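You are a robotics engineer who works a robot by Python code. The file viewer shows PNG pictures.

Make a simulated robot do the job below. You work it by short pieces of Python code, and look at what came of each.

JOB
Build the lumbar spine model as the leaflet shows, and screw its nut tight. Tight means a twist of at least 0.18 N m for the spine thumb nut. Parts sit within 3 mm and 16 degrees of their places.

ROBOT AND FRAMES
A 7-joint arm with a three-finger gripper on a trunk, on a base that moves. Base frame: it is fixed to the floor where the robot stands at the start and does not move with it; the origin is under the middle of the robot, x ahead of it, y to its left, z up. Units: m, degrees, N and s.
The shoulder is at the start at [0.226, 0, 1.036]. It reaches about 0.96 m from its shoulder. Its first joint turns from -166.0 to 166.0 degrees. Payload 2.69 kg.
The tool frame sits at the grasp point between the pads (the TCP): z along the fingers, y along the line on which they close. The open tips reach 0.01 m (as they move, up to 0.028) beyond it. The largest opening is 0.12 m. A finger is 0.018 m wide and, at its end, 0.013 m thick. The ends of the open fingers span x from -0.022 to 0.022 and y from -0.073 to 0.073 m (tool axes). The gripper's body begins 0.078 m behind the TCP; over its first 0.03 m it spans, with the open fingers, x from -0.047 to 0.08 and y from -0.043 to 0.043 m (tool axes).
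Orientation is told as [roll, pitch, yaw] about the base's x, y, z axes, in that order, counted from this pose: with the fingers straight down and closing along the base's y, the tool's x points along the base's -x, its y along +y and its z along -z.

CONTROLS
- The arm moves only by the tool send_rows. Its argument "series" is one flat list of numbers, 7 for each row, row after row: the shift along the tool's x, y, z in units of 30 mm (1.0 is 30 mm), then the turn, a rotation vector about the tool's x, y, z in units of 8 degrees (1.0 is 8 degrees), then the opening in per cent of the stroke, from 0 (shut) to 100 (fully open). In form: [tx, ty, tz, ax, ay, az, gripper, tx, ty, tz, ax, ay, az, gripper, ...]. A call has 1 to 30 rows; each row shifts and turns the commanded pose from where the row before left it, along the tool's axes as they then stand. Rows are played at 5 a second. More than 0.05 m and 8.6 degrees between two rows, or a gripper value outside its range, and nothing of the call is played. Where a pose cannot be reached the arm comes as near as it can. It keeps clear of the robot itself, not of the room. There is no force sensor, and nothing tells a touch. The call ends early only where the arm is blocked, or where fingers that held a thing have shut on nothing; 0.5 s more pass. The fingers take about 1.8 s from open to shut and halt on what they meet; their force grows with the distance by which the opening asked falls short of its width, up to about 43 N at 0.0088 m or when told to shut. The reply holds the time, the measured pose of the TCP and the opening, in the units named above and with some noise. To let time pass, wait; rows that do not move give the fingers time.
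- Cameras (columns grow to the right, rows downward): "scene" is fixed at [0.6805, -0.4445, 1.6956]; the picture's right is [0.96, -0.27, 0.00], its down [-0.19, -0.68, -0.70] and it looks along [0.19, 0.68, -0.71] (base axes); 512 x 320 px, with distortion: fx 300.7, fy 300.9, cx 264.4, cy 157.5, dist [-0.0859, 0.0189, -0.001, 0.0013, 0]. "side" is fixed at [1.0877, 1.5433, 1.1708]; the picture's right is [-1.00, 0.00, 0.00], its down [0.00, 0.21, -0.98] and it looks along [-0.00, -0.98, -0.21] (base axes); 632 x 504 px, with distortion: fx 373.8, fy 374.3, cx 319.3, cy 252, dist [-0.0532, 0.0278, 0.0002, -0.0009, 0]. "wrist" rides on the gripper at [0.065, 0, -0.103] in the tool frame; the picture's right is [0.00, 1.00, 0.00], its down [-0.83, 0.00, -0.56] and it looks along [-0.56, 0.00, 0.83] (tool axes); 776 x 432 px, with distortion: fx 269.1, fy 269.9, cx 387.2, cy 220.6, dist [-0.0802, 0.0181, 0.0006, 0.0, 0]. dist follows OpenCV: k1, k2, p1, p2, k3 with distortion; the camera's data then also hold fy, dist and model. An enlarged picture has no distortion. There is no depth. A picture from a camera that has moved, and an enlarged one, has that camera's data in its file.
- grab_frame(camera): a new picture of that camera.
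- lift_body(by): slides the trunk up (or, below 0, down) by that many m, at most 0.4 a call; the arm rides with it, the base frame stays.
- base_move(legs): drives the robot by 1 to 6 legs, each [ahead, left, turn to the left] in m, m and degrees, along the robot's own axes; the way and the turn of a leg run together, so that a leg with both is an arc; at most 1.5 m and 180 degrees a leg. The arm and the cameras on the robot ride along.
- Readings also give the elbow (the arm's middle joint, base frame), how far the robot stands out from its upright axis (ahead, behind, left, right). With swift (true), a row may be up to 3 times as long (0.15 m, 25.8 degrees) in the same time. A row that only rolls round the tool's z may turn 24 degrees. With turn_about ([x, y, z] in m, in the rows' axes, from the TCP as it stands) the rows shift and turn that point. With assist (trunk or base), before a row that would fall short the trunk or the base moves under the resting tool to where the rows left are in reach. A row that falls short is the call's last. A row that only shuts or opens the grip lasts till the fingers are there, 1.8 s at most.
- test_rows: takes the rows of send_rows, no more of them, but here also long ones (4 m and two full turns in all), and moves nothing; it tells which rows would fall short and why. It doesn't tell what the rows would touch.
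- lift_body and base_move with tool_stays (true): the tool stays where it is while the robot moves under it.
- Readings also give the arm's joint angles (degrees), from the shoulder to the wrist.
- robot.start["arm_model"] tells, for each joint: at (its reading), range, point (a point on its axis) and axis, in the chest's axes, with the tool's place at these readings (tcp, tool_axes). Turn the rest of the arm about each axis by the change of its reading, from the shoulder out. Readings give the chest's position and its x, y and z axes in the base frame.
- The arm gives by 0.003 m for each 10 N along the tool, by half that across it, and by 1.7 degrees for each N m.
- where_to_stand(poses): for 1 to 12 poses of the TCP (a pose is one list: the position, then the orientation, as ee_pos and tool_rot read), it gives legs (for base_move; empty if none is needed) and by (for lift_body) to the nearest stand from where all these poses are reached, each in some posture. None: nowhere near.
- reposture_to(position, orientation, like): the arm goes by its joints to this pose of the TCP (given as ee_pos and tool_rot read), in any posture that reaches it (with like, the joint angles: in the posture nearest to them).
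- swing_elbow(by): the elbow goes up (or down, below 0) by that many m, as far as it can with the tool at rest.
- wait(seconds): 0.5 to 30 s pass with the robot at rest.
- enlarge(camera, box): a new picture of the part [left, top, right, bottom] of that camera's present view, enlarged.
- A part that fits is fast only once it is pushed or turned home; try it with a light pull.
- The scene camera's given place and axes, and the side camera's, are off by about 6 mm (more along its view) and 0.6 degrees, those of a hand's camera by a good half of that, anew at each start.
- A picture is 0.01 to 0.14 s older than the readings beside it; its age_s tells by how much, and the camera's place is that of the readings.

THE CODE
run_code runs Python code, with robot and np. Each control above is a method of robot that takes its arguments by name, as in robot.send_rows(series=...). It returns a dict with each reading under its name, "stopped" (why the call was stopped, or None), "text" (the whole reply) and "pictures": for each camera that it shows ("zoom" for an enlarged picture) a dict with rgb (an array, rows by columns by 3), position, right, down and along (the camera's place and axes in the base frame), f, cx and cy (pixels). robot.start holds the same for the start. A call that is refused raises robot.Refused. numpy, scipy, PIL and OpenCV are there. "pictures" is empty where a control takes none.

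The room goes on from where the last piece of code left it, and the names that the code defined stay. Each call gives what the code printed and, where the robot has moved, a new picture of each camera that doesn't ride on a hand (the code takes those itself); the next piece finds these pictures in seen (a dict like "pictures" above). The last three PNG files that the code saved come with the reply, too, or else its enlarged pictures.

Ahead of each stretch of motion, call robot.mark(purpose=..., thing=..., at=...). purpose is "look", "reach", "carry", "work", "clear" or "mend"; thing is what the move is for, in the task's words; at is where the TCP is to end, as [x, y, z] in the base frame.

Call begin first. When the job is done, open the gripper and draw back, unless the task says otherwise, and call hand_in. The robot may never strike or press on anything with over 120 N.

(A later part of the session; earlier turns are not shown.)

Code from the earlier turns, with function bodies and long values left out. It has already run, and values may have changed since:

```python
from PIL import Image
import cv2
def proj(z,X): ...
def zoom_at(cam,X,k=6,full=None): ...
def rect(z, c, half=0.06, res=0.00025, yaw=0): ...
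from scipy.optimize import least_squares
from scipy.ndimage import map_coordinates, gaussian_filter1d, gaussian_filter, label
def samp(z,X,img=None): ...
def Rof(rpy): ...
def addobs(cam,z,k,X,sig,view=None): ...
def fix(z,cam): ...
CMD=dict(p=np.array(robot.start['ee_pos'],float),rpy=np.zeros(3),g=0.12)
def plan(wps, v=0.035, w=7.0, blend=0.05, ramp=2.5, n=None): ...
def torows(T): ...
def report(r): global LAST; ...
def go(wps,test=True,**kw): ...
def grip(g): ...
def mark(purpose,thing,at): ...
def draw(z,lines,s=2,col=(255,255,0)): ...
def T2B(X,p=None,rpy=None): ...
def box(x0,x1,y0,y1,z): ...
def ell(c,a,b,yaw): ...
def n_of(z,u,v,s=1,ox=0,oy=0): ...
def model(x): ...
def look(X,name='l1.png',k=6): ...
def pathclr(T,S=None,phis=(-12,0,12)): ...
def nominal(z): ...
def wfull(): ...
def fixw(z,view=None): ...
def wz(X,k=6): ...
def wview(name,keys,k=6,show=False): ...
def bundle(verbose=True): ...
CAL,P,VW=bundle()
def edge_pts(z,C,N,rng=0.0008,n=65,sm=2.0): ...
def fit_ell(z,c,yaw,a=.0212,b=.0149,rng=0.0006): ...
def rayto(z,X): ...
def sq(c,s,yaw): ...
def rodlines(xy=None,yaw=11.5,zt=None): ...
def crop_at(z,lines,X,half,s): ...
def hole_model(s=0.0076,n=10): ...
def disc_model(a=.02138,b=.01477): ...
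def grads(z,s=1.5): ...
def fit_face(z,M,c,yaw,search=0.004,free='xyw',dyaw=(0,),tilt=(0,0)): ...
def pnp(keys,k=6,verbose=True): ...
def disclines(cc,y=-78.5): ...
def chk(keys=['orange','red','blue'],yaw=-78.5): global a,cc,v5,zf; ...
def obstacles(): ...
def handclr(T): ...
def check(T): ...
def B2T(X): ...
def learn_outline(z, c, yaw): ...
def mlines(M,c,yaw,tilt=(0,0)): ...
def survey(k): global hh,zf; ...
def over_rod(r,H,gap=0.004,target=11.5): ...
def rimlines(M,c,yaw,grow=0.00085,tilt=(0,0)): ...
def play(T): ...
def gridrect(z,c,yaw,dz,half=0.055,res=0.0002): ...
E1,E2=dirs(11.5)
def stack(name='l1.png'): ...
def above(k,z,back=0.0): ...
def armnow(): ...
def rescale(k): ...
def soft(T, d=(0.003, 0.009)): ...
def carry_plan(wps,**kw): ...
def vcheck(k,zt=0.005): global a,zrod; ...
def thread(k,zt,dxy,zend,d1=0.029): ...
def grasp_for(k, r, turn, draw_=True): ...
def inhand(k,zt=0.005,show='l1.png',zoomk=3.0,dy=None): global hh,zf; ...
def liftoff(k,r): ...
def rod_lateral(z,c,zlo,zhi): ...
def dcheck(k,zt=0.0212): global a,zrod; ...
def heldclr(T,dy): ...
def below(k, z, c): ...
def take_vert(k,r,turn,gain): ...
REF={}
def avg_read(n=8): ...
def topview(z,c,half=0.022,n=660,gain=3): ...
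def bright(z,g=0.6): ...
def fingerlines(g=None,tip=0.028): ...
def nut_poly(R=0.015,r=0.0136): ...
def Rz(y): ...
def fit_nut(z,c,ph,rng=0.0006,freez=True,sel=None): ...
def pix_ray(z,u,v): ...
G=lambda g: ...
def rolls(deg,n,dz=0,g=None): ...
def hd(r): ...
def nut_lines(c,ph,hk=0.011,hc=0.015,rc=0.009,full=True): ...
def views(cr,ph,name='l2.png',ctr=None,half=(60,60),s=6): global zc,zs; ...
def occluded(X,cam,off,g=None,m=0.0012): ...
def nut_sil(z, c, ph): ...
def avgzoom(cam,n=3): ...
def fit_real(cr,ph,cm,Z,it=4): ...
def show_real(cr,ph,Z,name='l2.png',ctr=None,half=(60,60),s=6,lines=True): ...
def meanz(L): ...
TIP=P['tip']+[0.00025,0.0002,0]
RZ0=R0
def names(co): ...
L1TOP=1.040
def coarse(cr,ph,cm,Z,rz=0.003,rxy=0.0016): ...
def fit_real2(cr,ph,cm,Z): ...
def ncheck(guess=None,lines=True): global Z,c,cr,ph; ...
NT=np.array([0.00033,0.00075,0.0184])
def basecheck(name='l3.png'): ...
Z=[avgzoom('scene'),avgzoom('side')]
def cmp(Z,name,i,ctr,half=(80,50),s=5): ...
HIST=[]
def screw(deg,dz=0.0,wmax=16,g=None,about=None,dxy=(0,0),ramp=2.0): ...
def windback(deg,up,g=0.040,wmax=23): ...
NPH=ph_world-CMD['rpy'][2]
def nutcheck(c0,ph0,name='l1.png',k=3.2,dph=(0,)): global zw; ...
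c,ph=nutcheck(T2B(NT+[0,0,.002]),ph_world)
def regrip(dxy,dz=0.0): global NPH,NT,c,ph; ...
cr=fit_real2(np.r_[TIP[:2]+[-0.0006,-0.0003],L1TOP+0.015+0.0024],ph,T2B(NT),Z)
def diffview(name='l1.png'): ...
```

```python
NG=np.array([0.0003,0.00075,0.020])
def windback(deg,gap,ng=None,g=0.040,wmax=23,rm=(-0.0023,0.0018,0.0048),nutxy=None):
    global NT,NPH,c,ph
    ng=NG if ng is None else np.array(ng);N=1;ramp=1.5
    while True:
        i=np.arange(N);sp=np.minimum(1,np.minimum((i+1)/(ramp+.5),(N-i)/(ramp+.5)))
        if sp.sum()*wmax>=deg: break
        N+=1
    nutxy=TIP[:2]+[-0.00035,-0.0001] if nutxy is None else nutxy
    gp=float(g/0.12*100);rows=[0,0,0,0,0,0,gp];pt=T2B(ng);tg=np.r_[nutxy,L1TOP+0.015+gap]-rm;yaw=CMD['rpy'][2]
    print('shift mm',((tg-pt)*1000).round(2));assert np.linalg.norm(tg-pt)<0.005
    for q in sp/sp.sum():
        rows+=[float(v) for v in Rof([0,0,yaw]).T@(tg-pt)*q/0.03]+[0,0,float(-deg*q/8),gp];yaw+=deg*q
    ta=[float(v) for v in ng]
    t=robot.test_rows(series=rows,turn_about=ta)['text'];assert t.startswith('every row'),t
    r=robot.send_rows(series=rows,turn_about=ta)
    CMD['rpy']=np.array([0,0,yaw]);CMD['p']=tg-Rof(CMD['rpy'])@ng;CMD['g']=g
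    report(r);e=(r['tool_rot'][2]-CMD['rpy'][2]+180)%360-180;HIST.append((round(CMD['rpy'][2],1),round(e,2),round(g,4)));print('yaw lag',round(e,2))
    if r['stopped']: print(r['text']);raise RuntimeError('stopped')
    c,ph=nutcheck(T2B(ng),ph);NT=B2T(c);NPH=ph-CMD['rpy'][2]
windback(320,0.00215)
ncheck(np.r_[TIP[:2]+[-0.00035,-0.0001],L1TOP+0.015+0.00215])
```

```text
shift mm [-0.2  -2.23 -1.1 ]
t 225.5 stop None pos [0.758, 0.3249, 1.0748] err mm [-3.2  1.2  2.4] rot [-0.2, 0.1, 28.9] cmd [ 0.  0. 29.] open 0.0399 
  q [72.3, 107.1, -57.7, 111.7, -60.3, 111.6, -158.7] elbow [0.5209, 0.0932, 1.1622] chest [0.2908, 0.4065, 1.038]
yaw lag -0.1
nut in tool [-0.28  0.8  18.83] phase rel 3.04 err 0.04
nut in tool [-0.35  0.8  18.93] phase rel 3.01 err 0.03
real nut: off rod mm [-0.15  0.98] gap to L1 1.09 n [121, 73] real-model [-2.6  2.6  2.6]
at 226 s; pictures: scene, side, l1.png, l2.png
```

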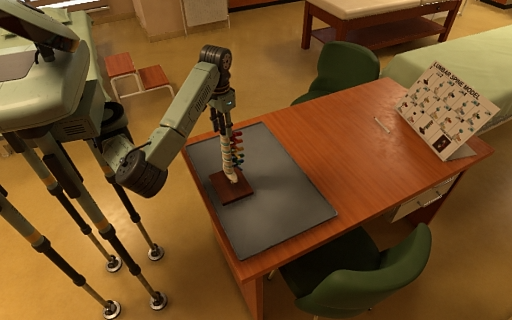

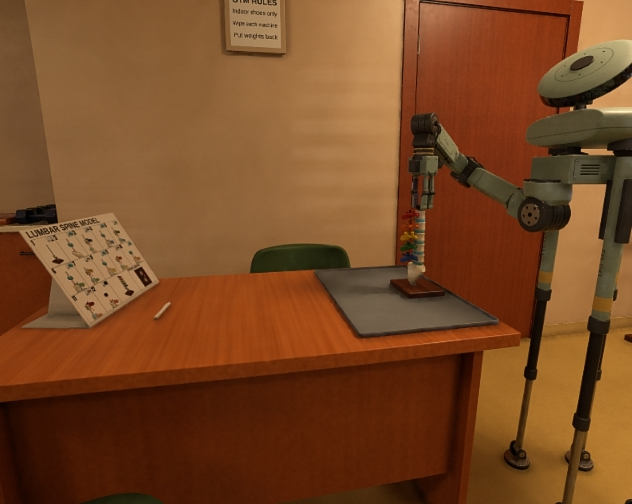

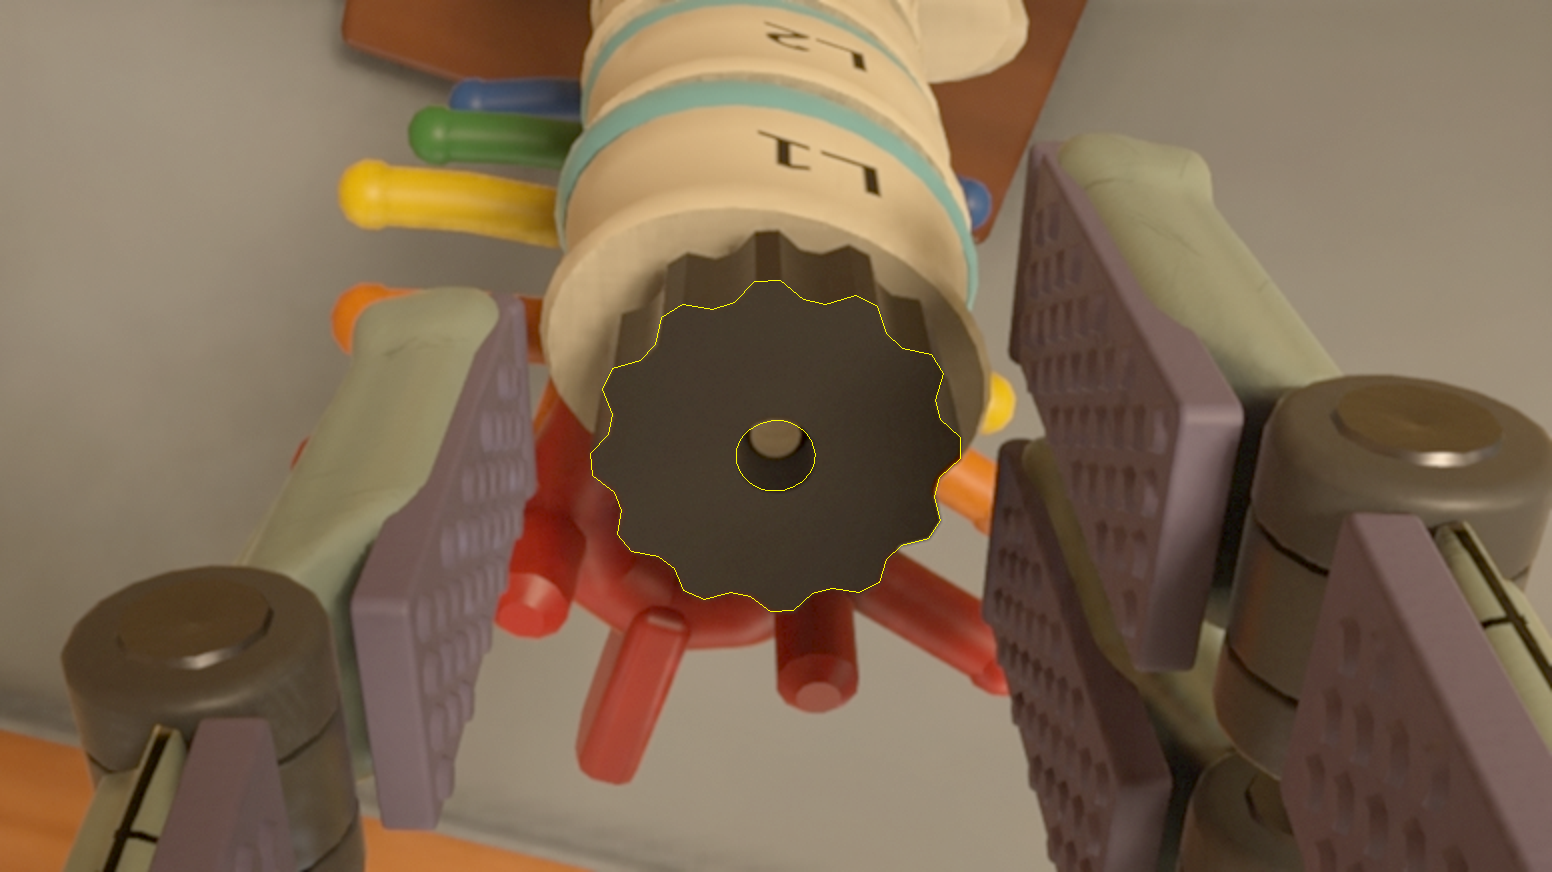

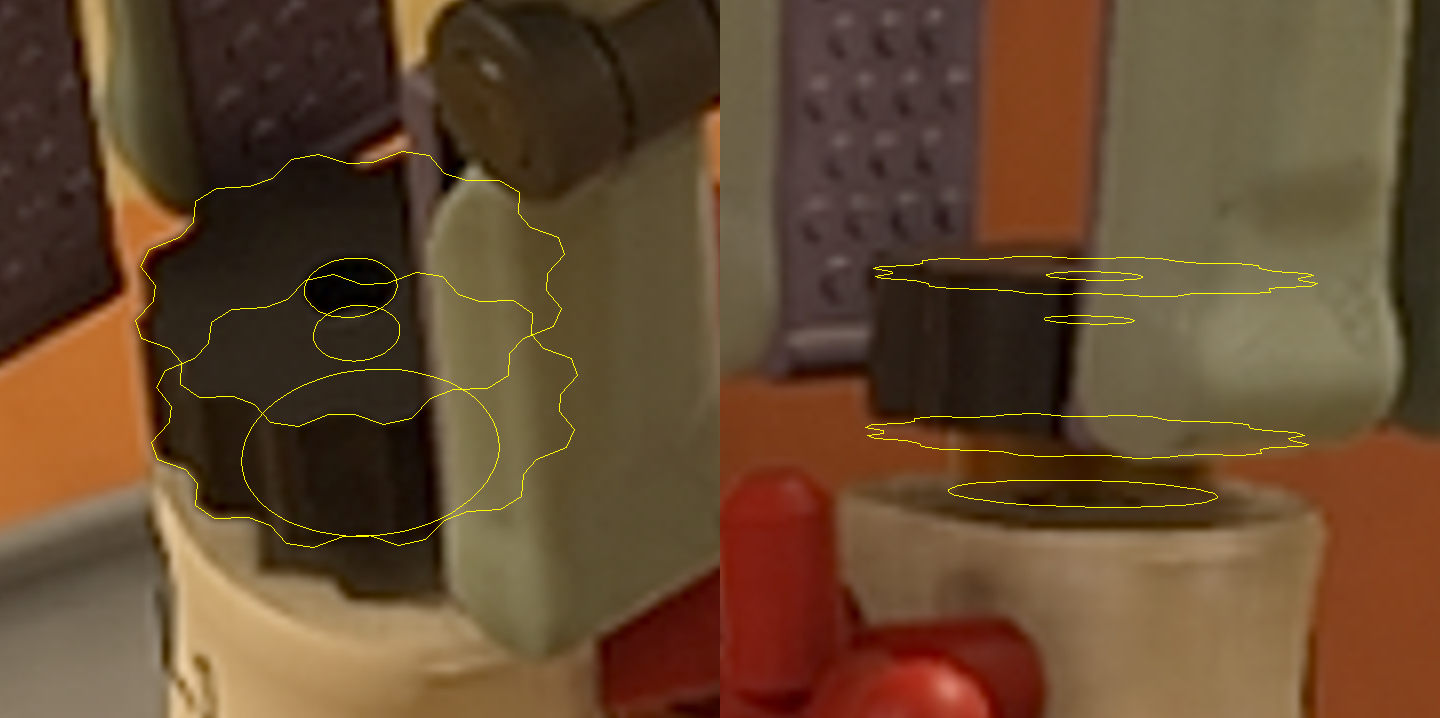

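```python
def coarse(cr,ph,cm,Z): return cr
NXY=TIP[:2]+[-0.00035,-0.0001]
TURN=635
def pred(): return np.r_[NXY,L1TOP+0.015+0.00392-TURN/360e3]
cr=fit_real2(pred(),ph,T2B(NT),Z)
regrip([0,0])
screw(275,0.00076,wmax=16,dxy=(0.0004,0.0007));TURN+=275
ncheck(pred());basecheck();diffview()
```

```text
real nut: off rod mm [-0.3  -0.23] gap to L1 2.12 n [121, 98] real-model [-2.7  1.3  3.6]
t 226.5 stop None pos [0.7578, 0.3252, 1.0747] err mm [-3.4  1.5  2.3] rot [-0.2, 0.1, 28.9] cmd [ 0.  0. 29.] open 0.0288 
  q [72.2, 107.1, -57.6, 111.7, -60.3, 111.6, -158.7] elbow [0.5209, 0.0932, 1.1622] chest [0.2907, 0.4065, 1.038]
nut in tool [-0.16  0.48 18.68] phase rel 2.91 err 0.039
t 230.7 stop None pos [0.7585, 0.3254, 1.0736] err mm [-3.5  0.4  2. ] rot [0.0, -0.1, 113.6] cmd [   0.    0. -246.] open 0.0288 
  q [76.6, 114.1, -61.7, 111.6, -56.2, 104.6, 112.1] elbow [0.4978, 0.1035, 1.2013] chest [0.2916, 0.4068, 1.0383]
yaw lag -0.4 [0.0, -290.0]
nut in tool [-0.05  0.48 18.54] phase rel 2.88 err 0.031
real nut: off rod mm [-0.34 -0.23] gap to L1 1.31 n [83, 108] real-model [-3.2  1.   3.4]
at 231 s; pictures: scene, side, l2.png, l3.png, l1.png
```

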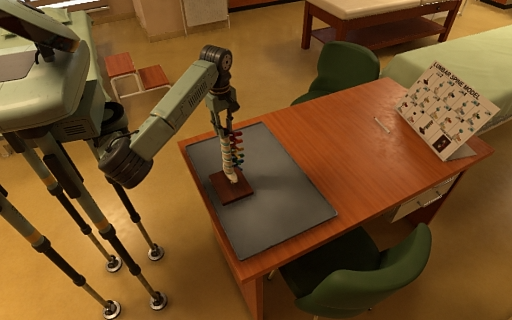

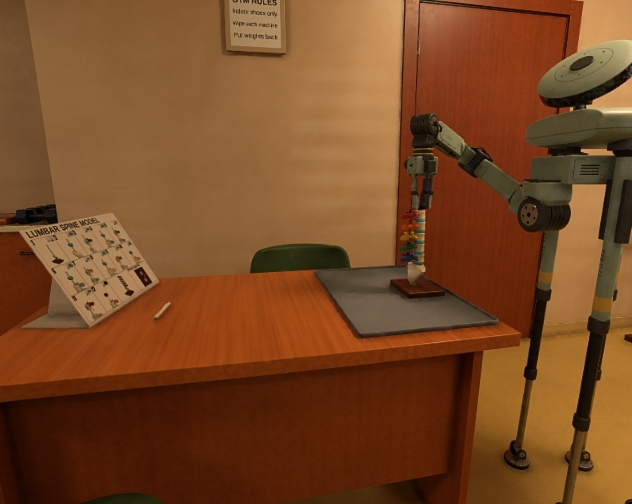

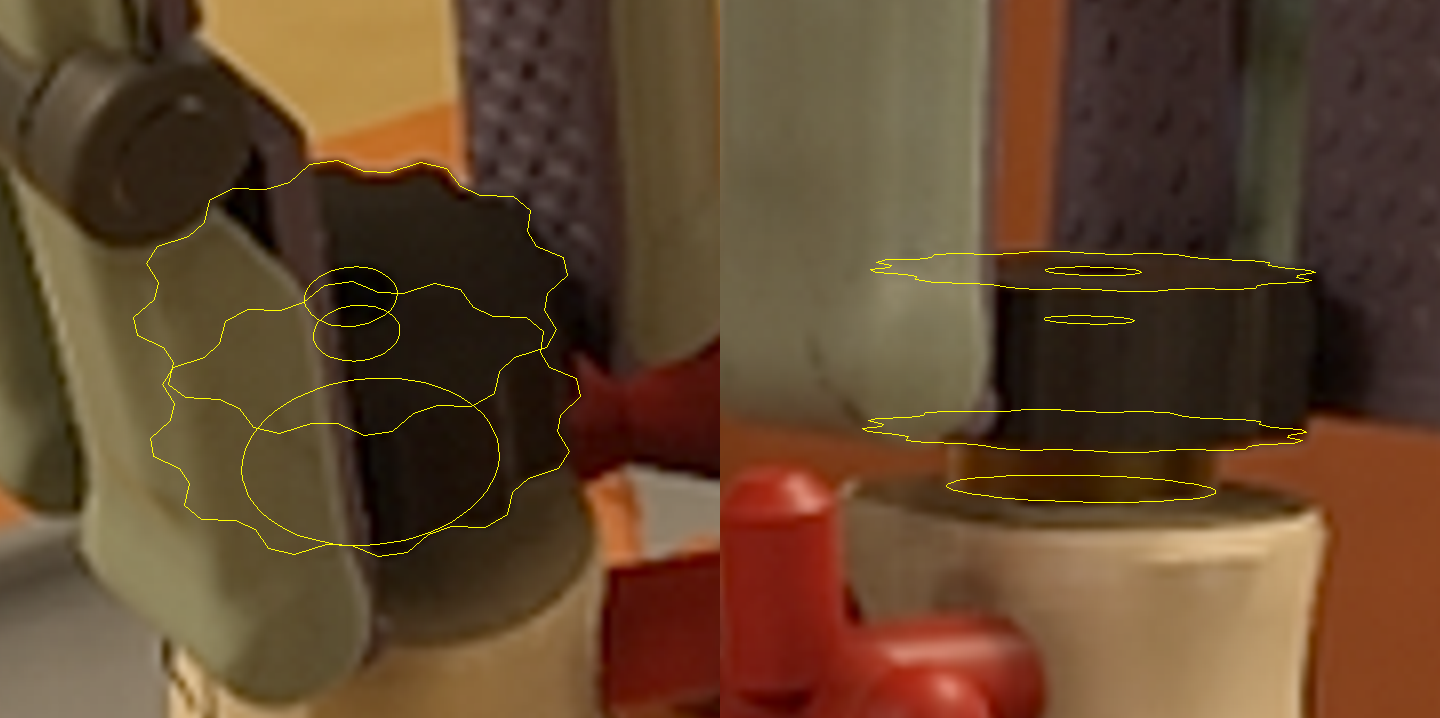

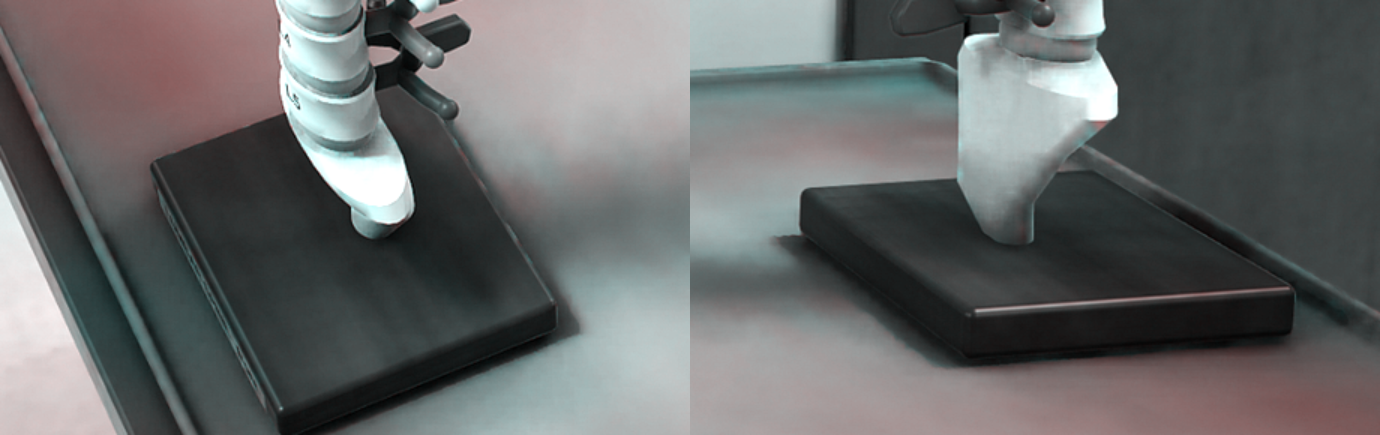

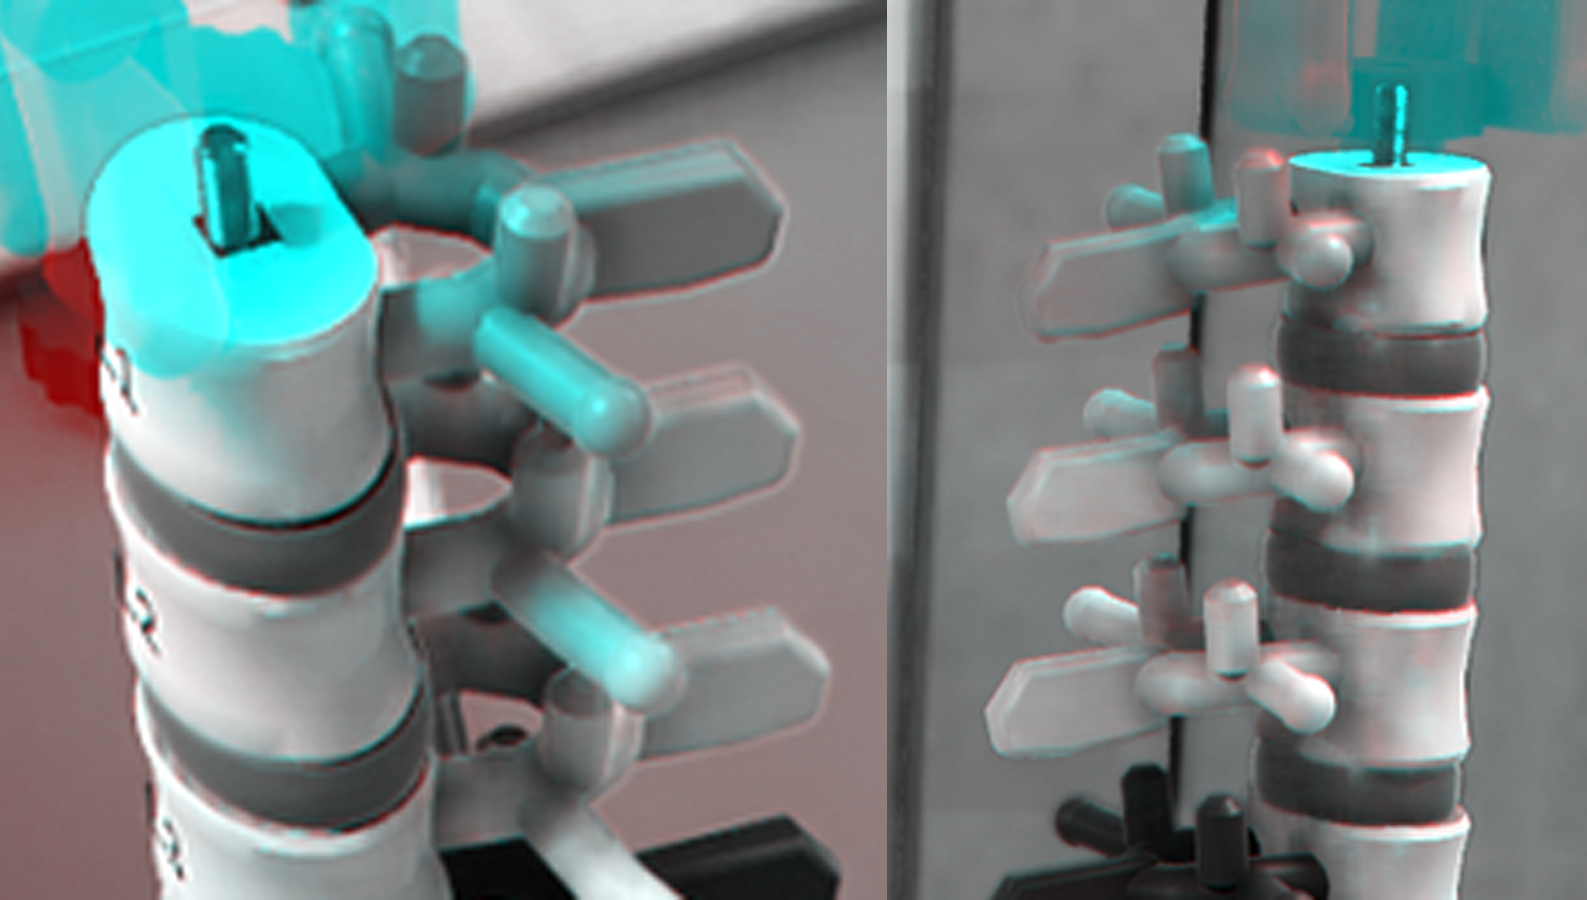

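```python
RB=[meanz(REF['scene_base']),meanz(REF['side_base'])]
def hp(z):
    g=np.log(z['rgb'].astype(float)+8);return gaussian_filter(g,(1.2,1.2,0))-gaussian_filter(g,(5,5,0))
RBH=[hp(z) for z in RB];SP=np.zeros(3)
def stand_pts():
    pts=[];t=np.linspace(0.02,0.98,70)
    for w in np.linspace(-0.005,0.005,11):
        for s in t:
            pts+=[[-.0655+w,-.079+.158*s,0],[-.0655+.128*s,-.079+w,1],[-.0655+.05*s,.079+w,2],[.0625+w,-.079+.1*s,3],[-.0655+.128*s,.079+w,4],[.0625+w,-.079+.158*s,5]]
    return np.array(pts)
SPT=stand_pts()
def stand_pose():
    global SP
    ZB=[meanz([fix(zoom_at(cam,np.r_[P['tip'][:2],0.80]),cam) for _ in range(2)]) for cam in('scene','side')];H=[hp(z) for z in ZB]
    Xs=[];ref=[]
    for i,ids in enumerate([(0,1,2,3),(4,5)]):
        q=SPT[np.isin(SPT[:,2],ids)];X=np.outer(q[:,0],E1)+np.outer(q[:,1],E2)
        zz=np.where(np.isin(q[:,2],(2,3)),0.787,0.7665);X=X+np.outer(zz,[0,0,1]);Xs.append(X)
        ref.append(np.concatenate([samp(RB[i],X+np.r_[TIP[:2],0],RBH[i][...,k]) for k in range(3)]))
    def f(x): return np.concatenate([np.concatenate([samp(ZB[i],Xs[i]@Rz(x[2]).T+np.r_[TIP[:2]+x[:2]/1000,0],H[i][...,k]) for k in range(3)])-ref[i] for i in range(2)])
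    ys=np.arange(-40,5,0.5);x0=np.r_[SP[:2],ys[np.argmin([(f(np.r_[SP[:2],y])**2).sum() for y in ys])]]
    s=least_squares(f,x0,diff_step=None,x_scale=1,jac='3-point',loss='soft_l1',f_scale=0.05);SP=s.x
    print('stand dx,dy mm, yaw deg',s.x.round(2),'rms',np.sqrt((s.fun**2).mean()).round(3));return s.x
stand_pose()
screw(47,0.00013,wmax=14);TURN+=47
ncheck(pred());stand_pose()
```

```text
stand dx,dy mm, yaw deg [-0.07  0.02 -0.02] rms 0.044
t 232.0 stop None pos [0.7576, 0.3256, 1.0734] err mm [-4.3  1.   1.9] rot [0.0, 0.2, 66.7] cmd [   0.    0. -293.] open 0.0288 
  q [77.6, 115.8, -62.7, 111.8, -55.3, 103.0, 158.0] elbow [0.4887, 0.1022, 1.208] chest [0.2919, 0.4063, 1.0397]
yaw lag -0.3 [0.0, -330.0]
nut in tool [-0.22  0.51 18.85] phase rel 2.92 err 0.044
real nut: off rod mm [-0.37 -0.3 ] gap to L1 1.24 n [104, 157] real-model [-3.3  0.9  3.5]
stand dx,dy mm, yaw deg [-0.06  0.   -0.03] rms 0.044
at 232 s; pictures: scene, side, l2.png
```

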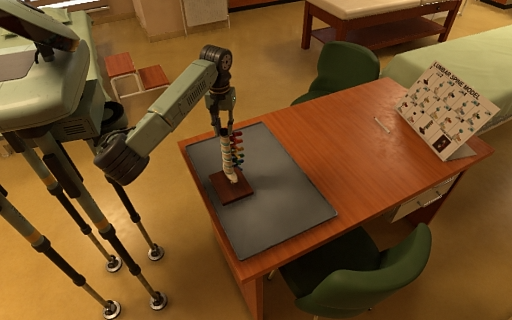

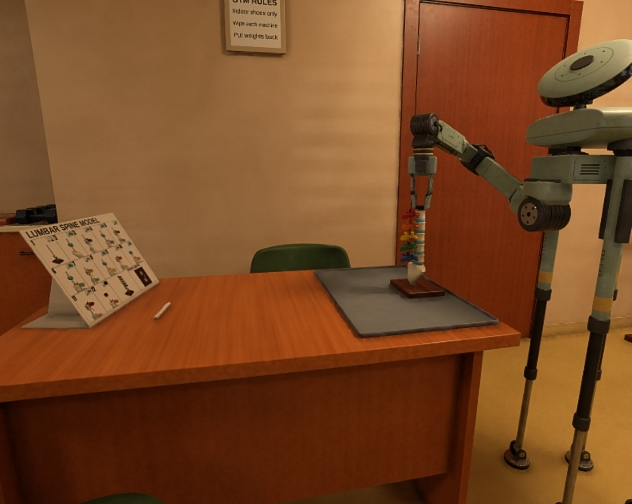

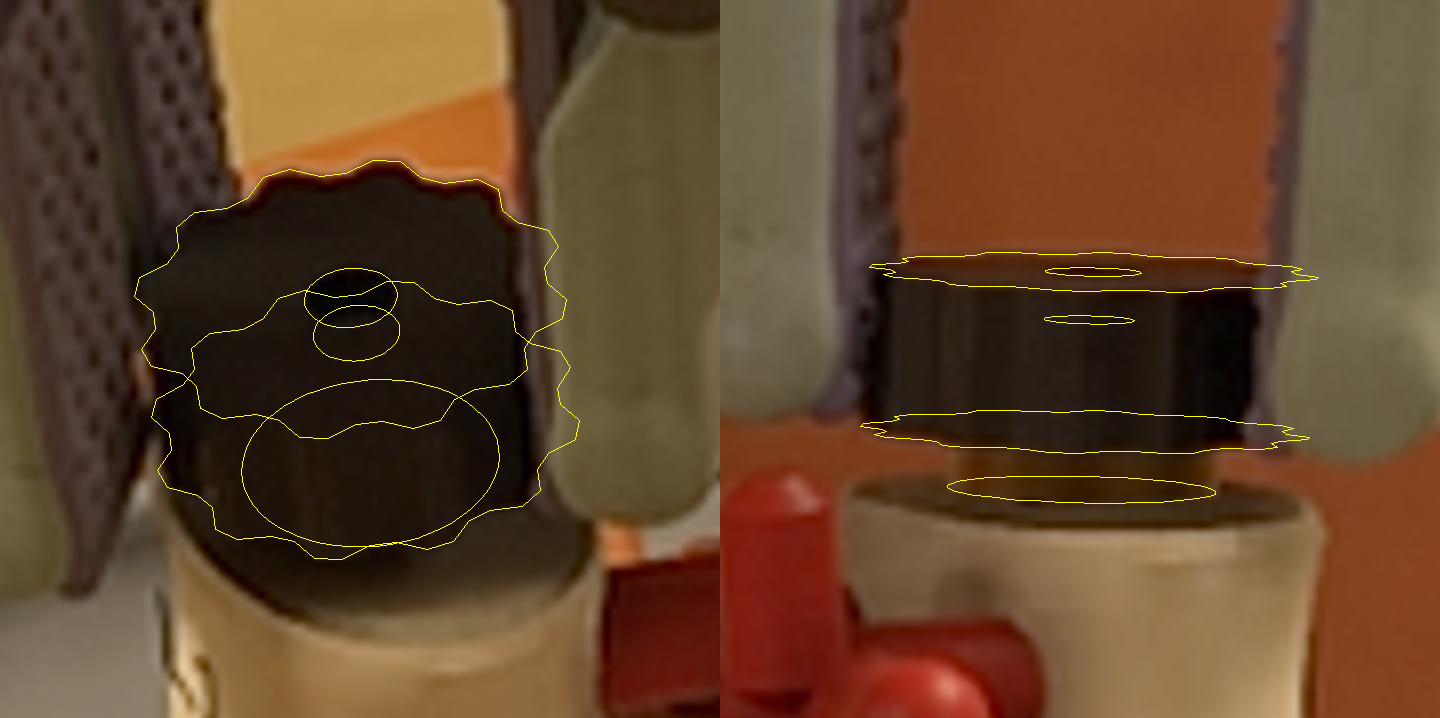

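```python
def fine_yaw():
    z=robot.enlarge(camera='wrist',box=[0,0,776,432])['pictures']['zoom'];r=np.array(z['right'])
    return (np.degrees(np.arctan2(r[1],r[0]))-90-CMD['rpy'][2]+180)%360-180
print([round(fine_yaw(),3) for _ in range(4)])
windback(322,0.00124,ng=[0.0003,0.00075,0.0202],rm=(-0.0027,0.0014,0.0037))
ncheck(pred());stand_pose();print([round(fine_yaw(),3) for _ in range(2)])
```

```text
[np.float64(-0.147), np.float64(-0.147), np.float64(-0.147), np.float64(-0.147)]
shift mm [-0.11  0.03  1.28]
t 236.1 stop None pos [0.7579, 0.3243, 1.0774] err mm [-3.7  0.2  4.7] rot [-0.4, 0.3, 29.3] cmd [ 0.  0. 29.] open 0.0396 
  q [72.1, 106.9, -57.4, 111.6, -60.6, 112.2, -159.0] elbow [0.5251, 0.0931, 1.1598] chest [0.2917, 0.4061, 1.0397]
yaw lag 0.3
nut in tool [-0.95  1.93 20.85] phase rel 10.28 err 0.029
nut in tool [-0.93  1.9  20.78] phase rel 10.3 err 0.04
real nut: off rod mm [-0.3  -0.24] gap to L1 1.29 n [117, 123] real-model [-3.2 -0.4  4.4]
stand dx,dy mm, yaw deg [-0.06  0.01 -0.02] rms 0.047
[np.float64(0.485), np.float64(0.485)]
at 236 s; pictures: scene, side, l1.png, l2.png
```

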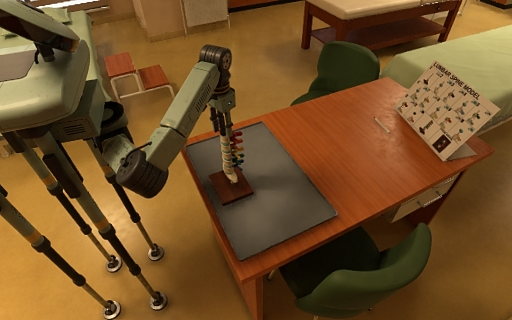

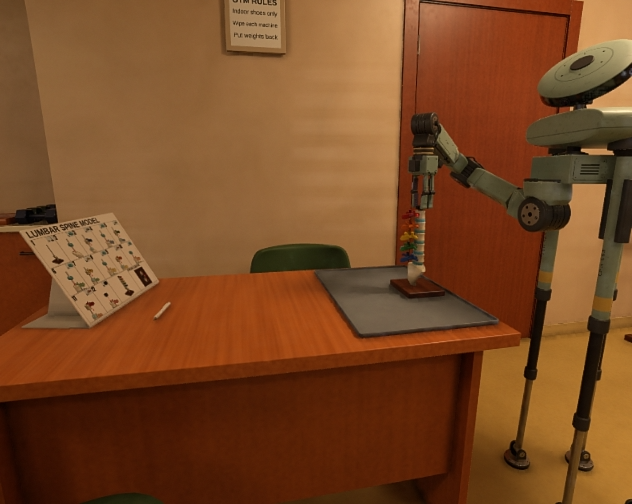

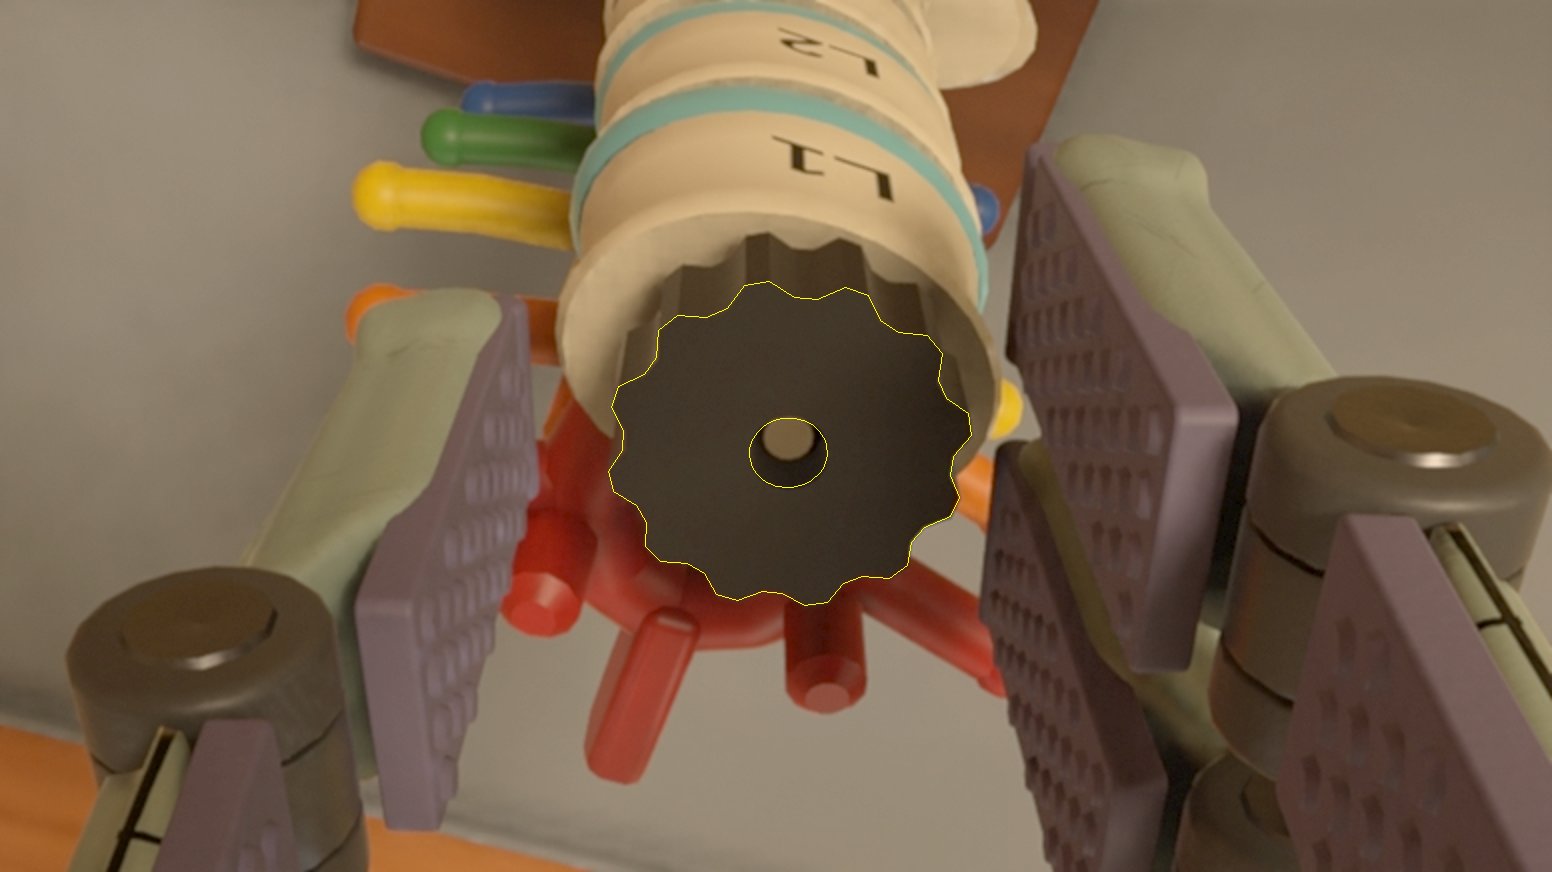

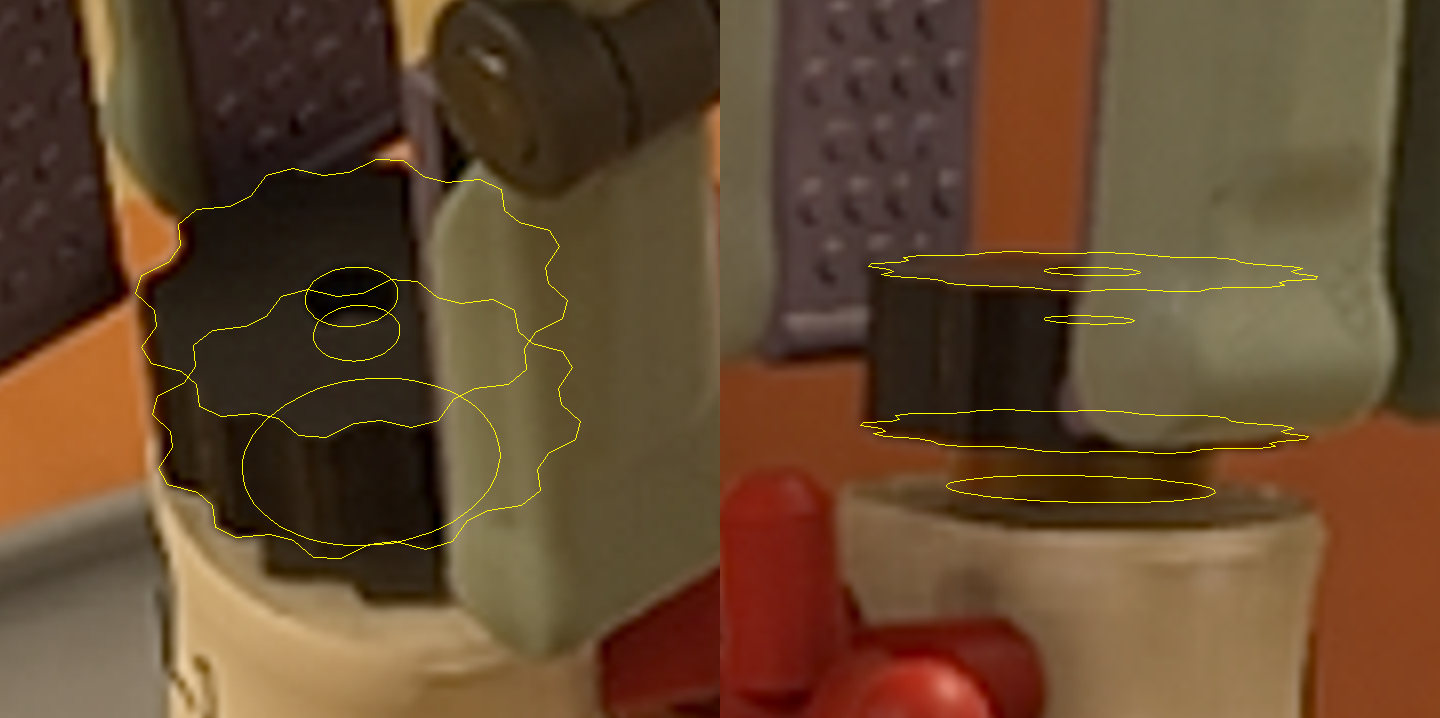

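```python
regrip([0.0002,0.001],-0.0008)
ncheck(pred());stand_pose();print(round(fine_yaw(),3))
rm=(cr-T2B(NT))*1000
dxy=(np.r_[NXY,0]-T2B(NT)-np.array([-3.2,0.95,0])/1000)[:2]*0.8
print('dxy',dxy*1000)
assert np.linalg.norm(dxy)<0.002
screw(110,0.0005,wmax=14,dxy=dxy);TURN+=110
ncheck(pred());stand_pose();print(TURN,round(fine_yaw(),3))
```

```text
t 237.3 stop None pos [0.7588, 0.3254, 1.0735] err mm [-3.   0.3  1.6] rot [-0.3, 0.1, 29.0] cmd [ 0.  0. 29.] open 0.0285 
  q [72.0, 106.8, -57.5, 111.7, -60.5, 111.9, -158.5] elbow [0.5268, 0.0926, 1.1611] chest [0.2918, 0.4062, 1.0396]
nut in tool [ 0.55  0.33 19.84] phase rel 10.83 err 0.052
nut in tool [ 0.61  0.3  19.74] phase rel 10.73 err 0.052
real nut: off rod mm [-0.26 -0.14] gap to L1 1.2 n [75, 116] real-model [-2.8  0.8  4.1]
stand dx,dy mm, yaw deg [-0.06  0.   -0.03] rms 0.045
0.187
dxy [ 0.2547 -0.0511]
t 239.7 stop None pos [0.7585, 0.3256, 1.0732] err mm [-2.7  1.1  1.8] rot [-0.2, 0.1, -81.1] cmd [  0.   0. -81.] open 0.0285 
  q [76.8, 114.6, -61.9, 111.6, -55.7, 104.3, -53.5] elbow [0.4948, 0.1023, 1.2013] chest [0.2926, 0.4069, 1.0382]
yaw lag -0.1 [0.0, -120.0]
nut in tool [ 1.07  0.35 19.14] phase rel 10.69 err 0.054
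real nut: off rod mm [-0.41 -0.35] gap to L1 0.99 n [139, 146] real-model [-3.2  0.7  4.4]
stand dx,dy mm, yaw deg [-0.06 -0.02 -0.03] rms 0.044
1067 0.167
at 240 s; pictures: scene, side, l2.png
```

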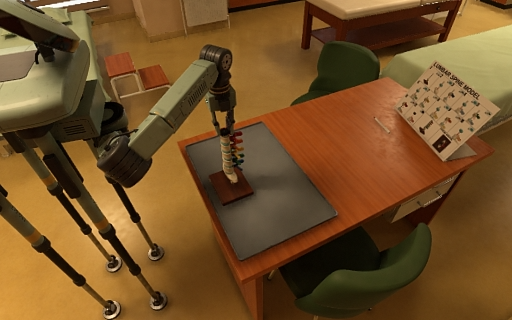

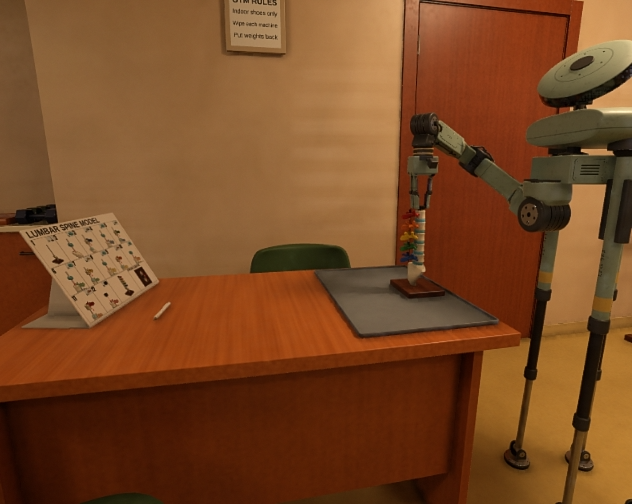

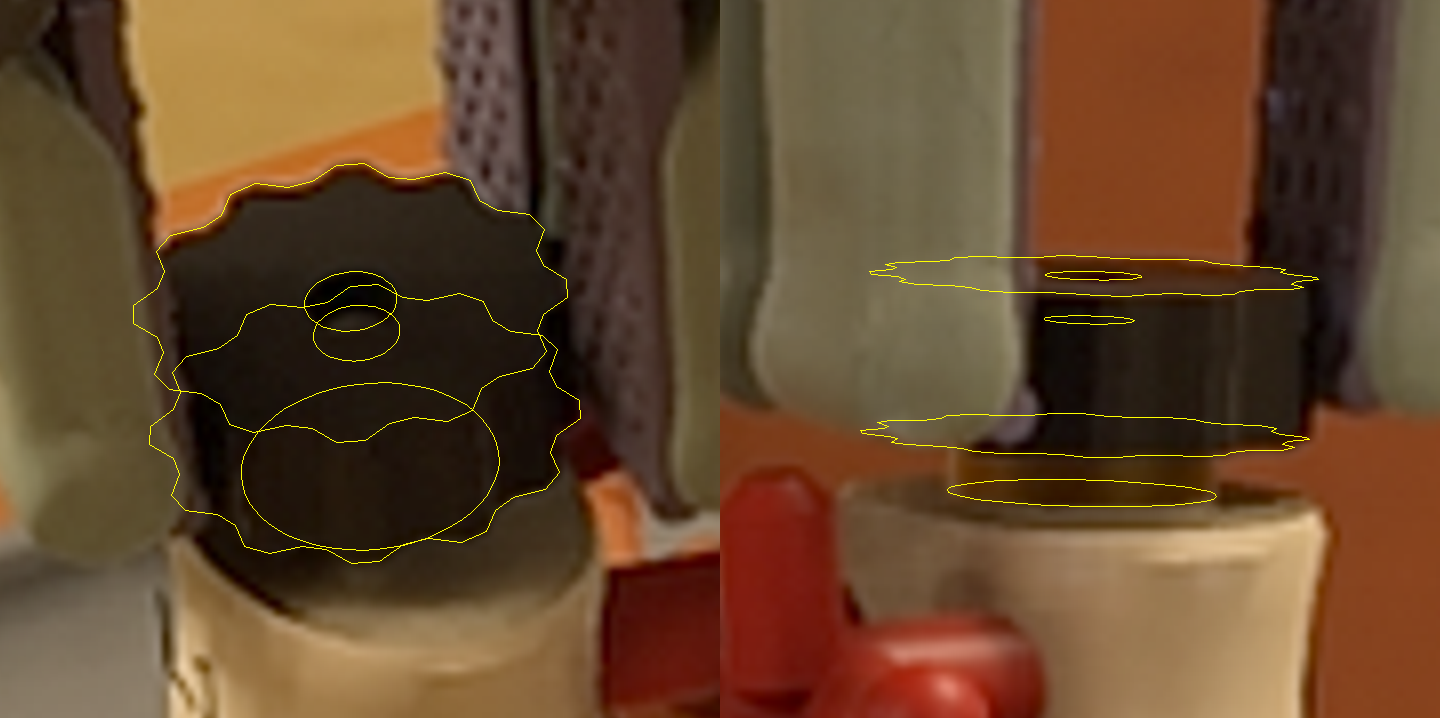

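```python
zf=fixw(wfull())
Image.fromarray(zf['rgb']).resize((1552,864)).save('l1.png')
Image.fromarray(rect(zf,np.r_[TIP[:2],0.7653],half=0.6,res=0.001,yaw=11.5)).save('l2.png')
```

```text
at 240 s; pictures: l1.png, l2.png
```

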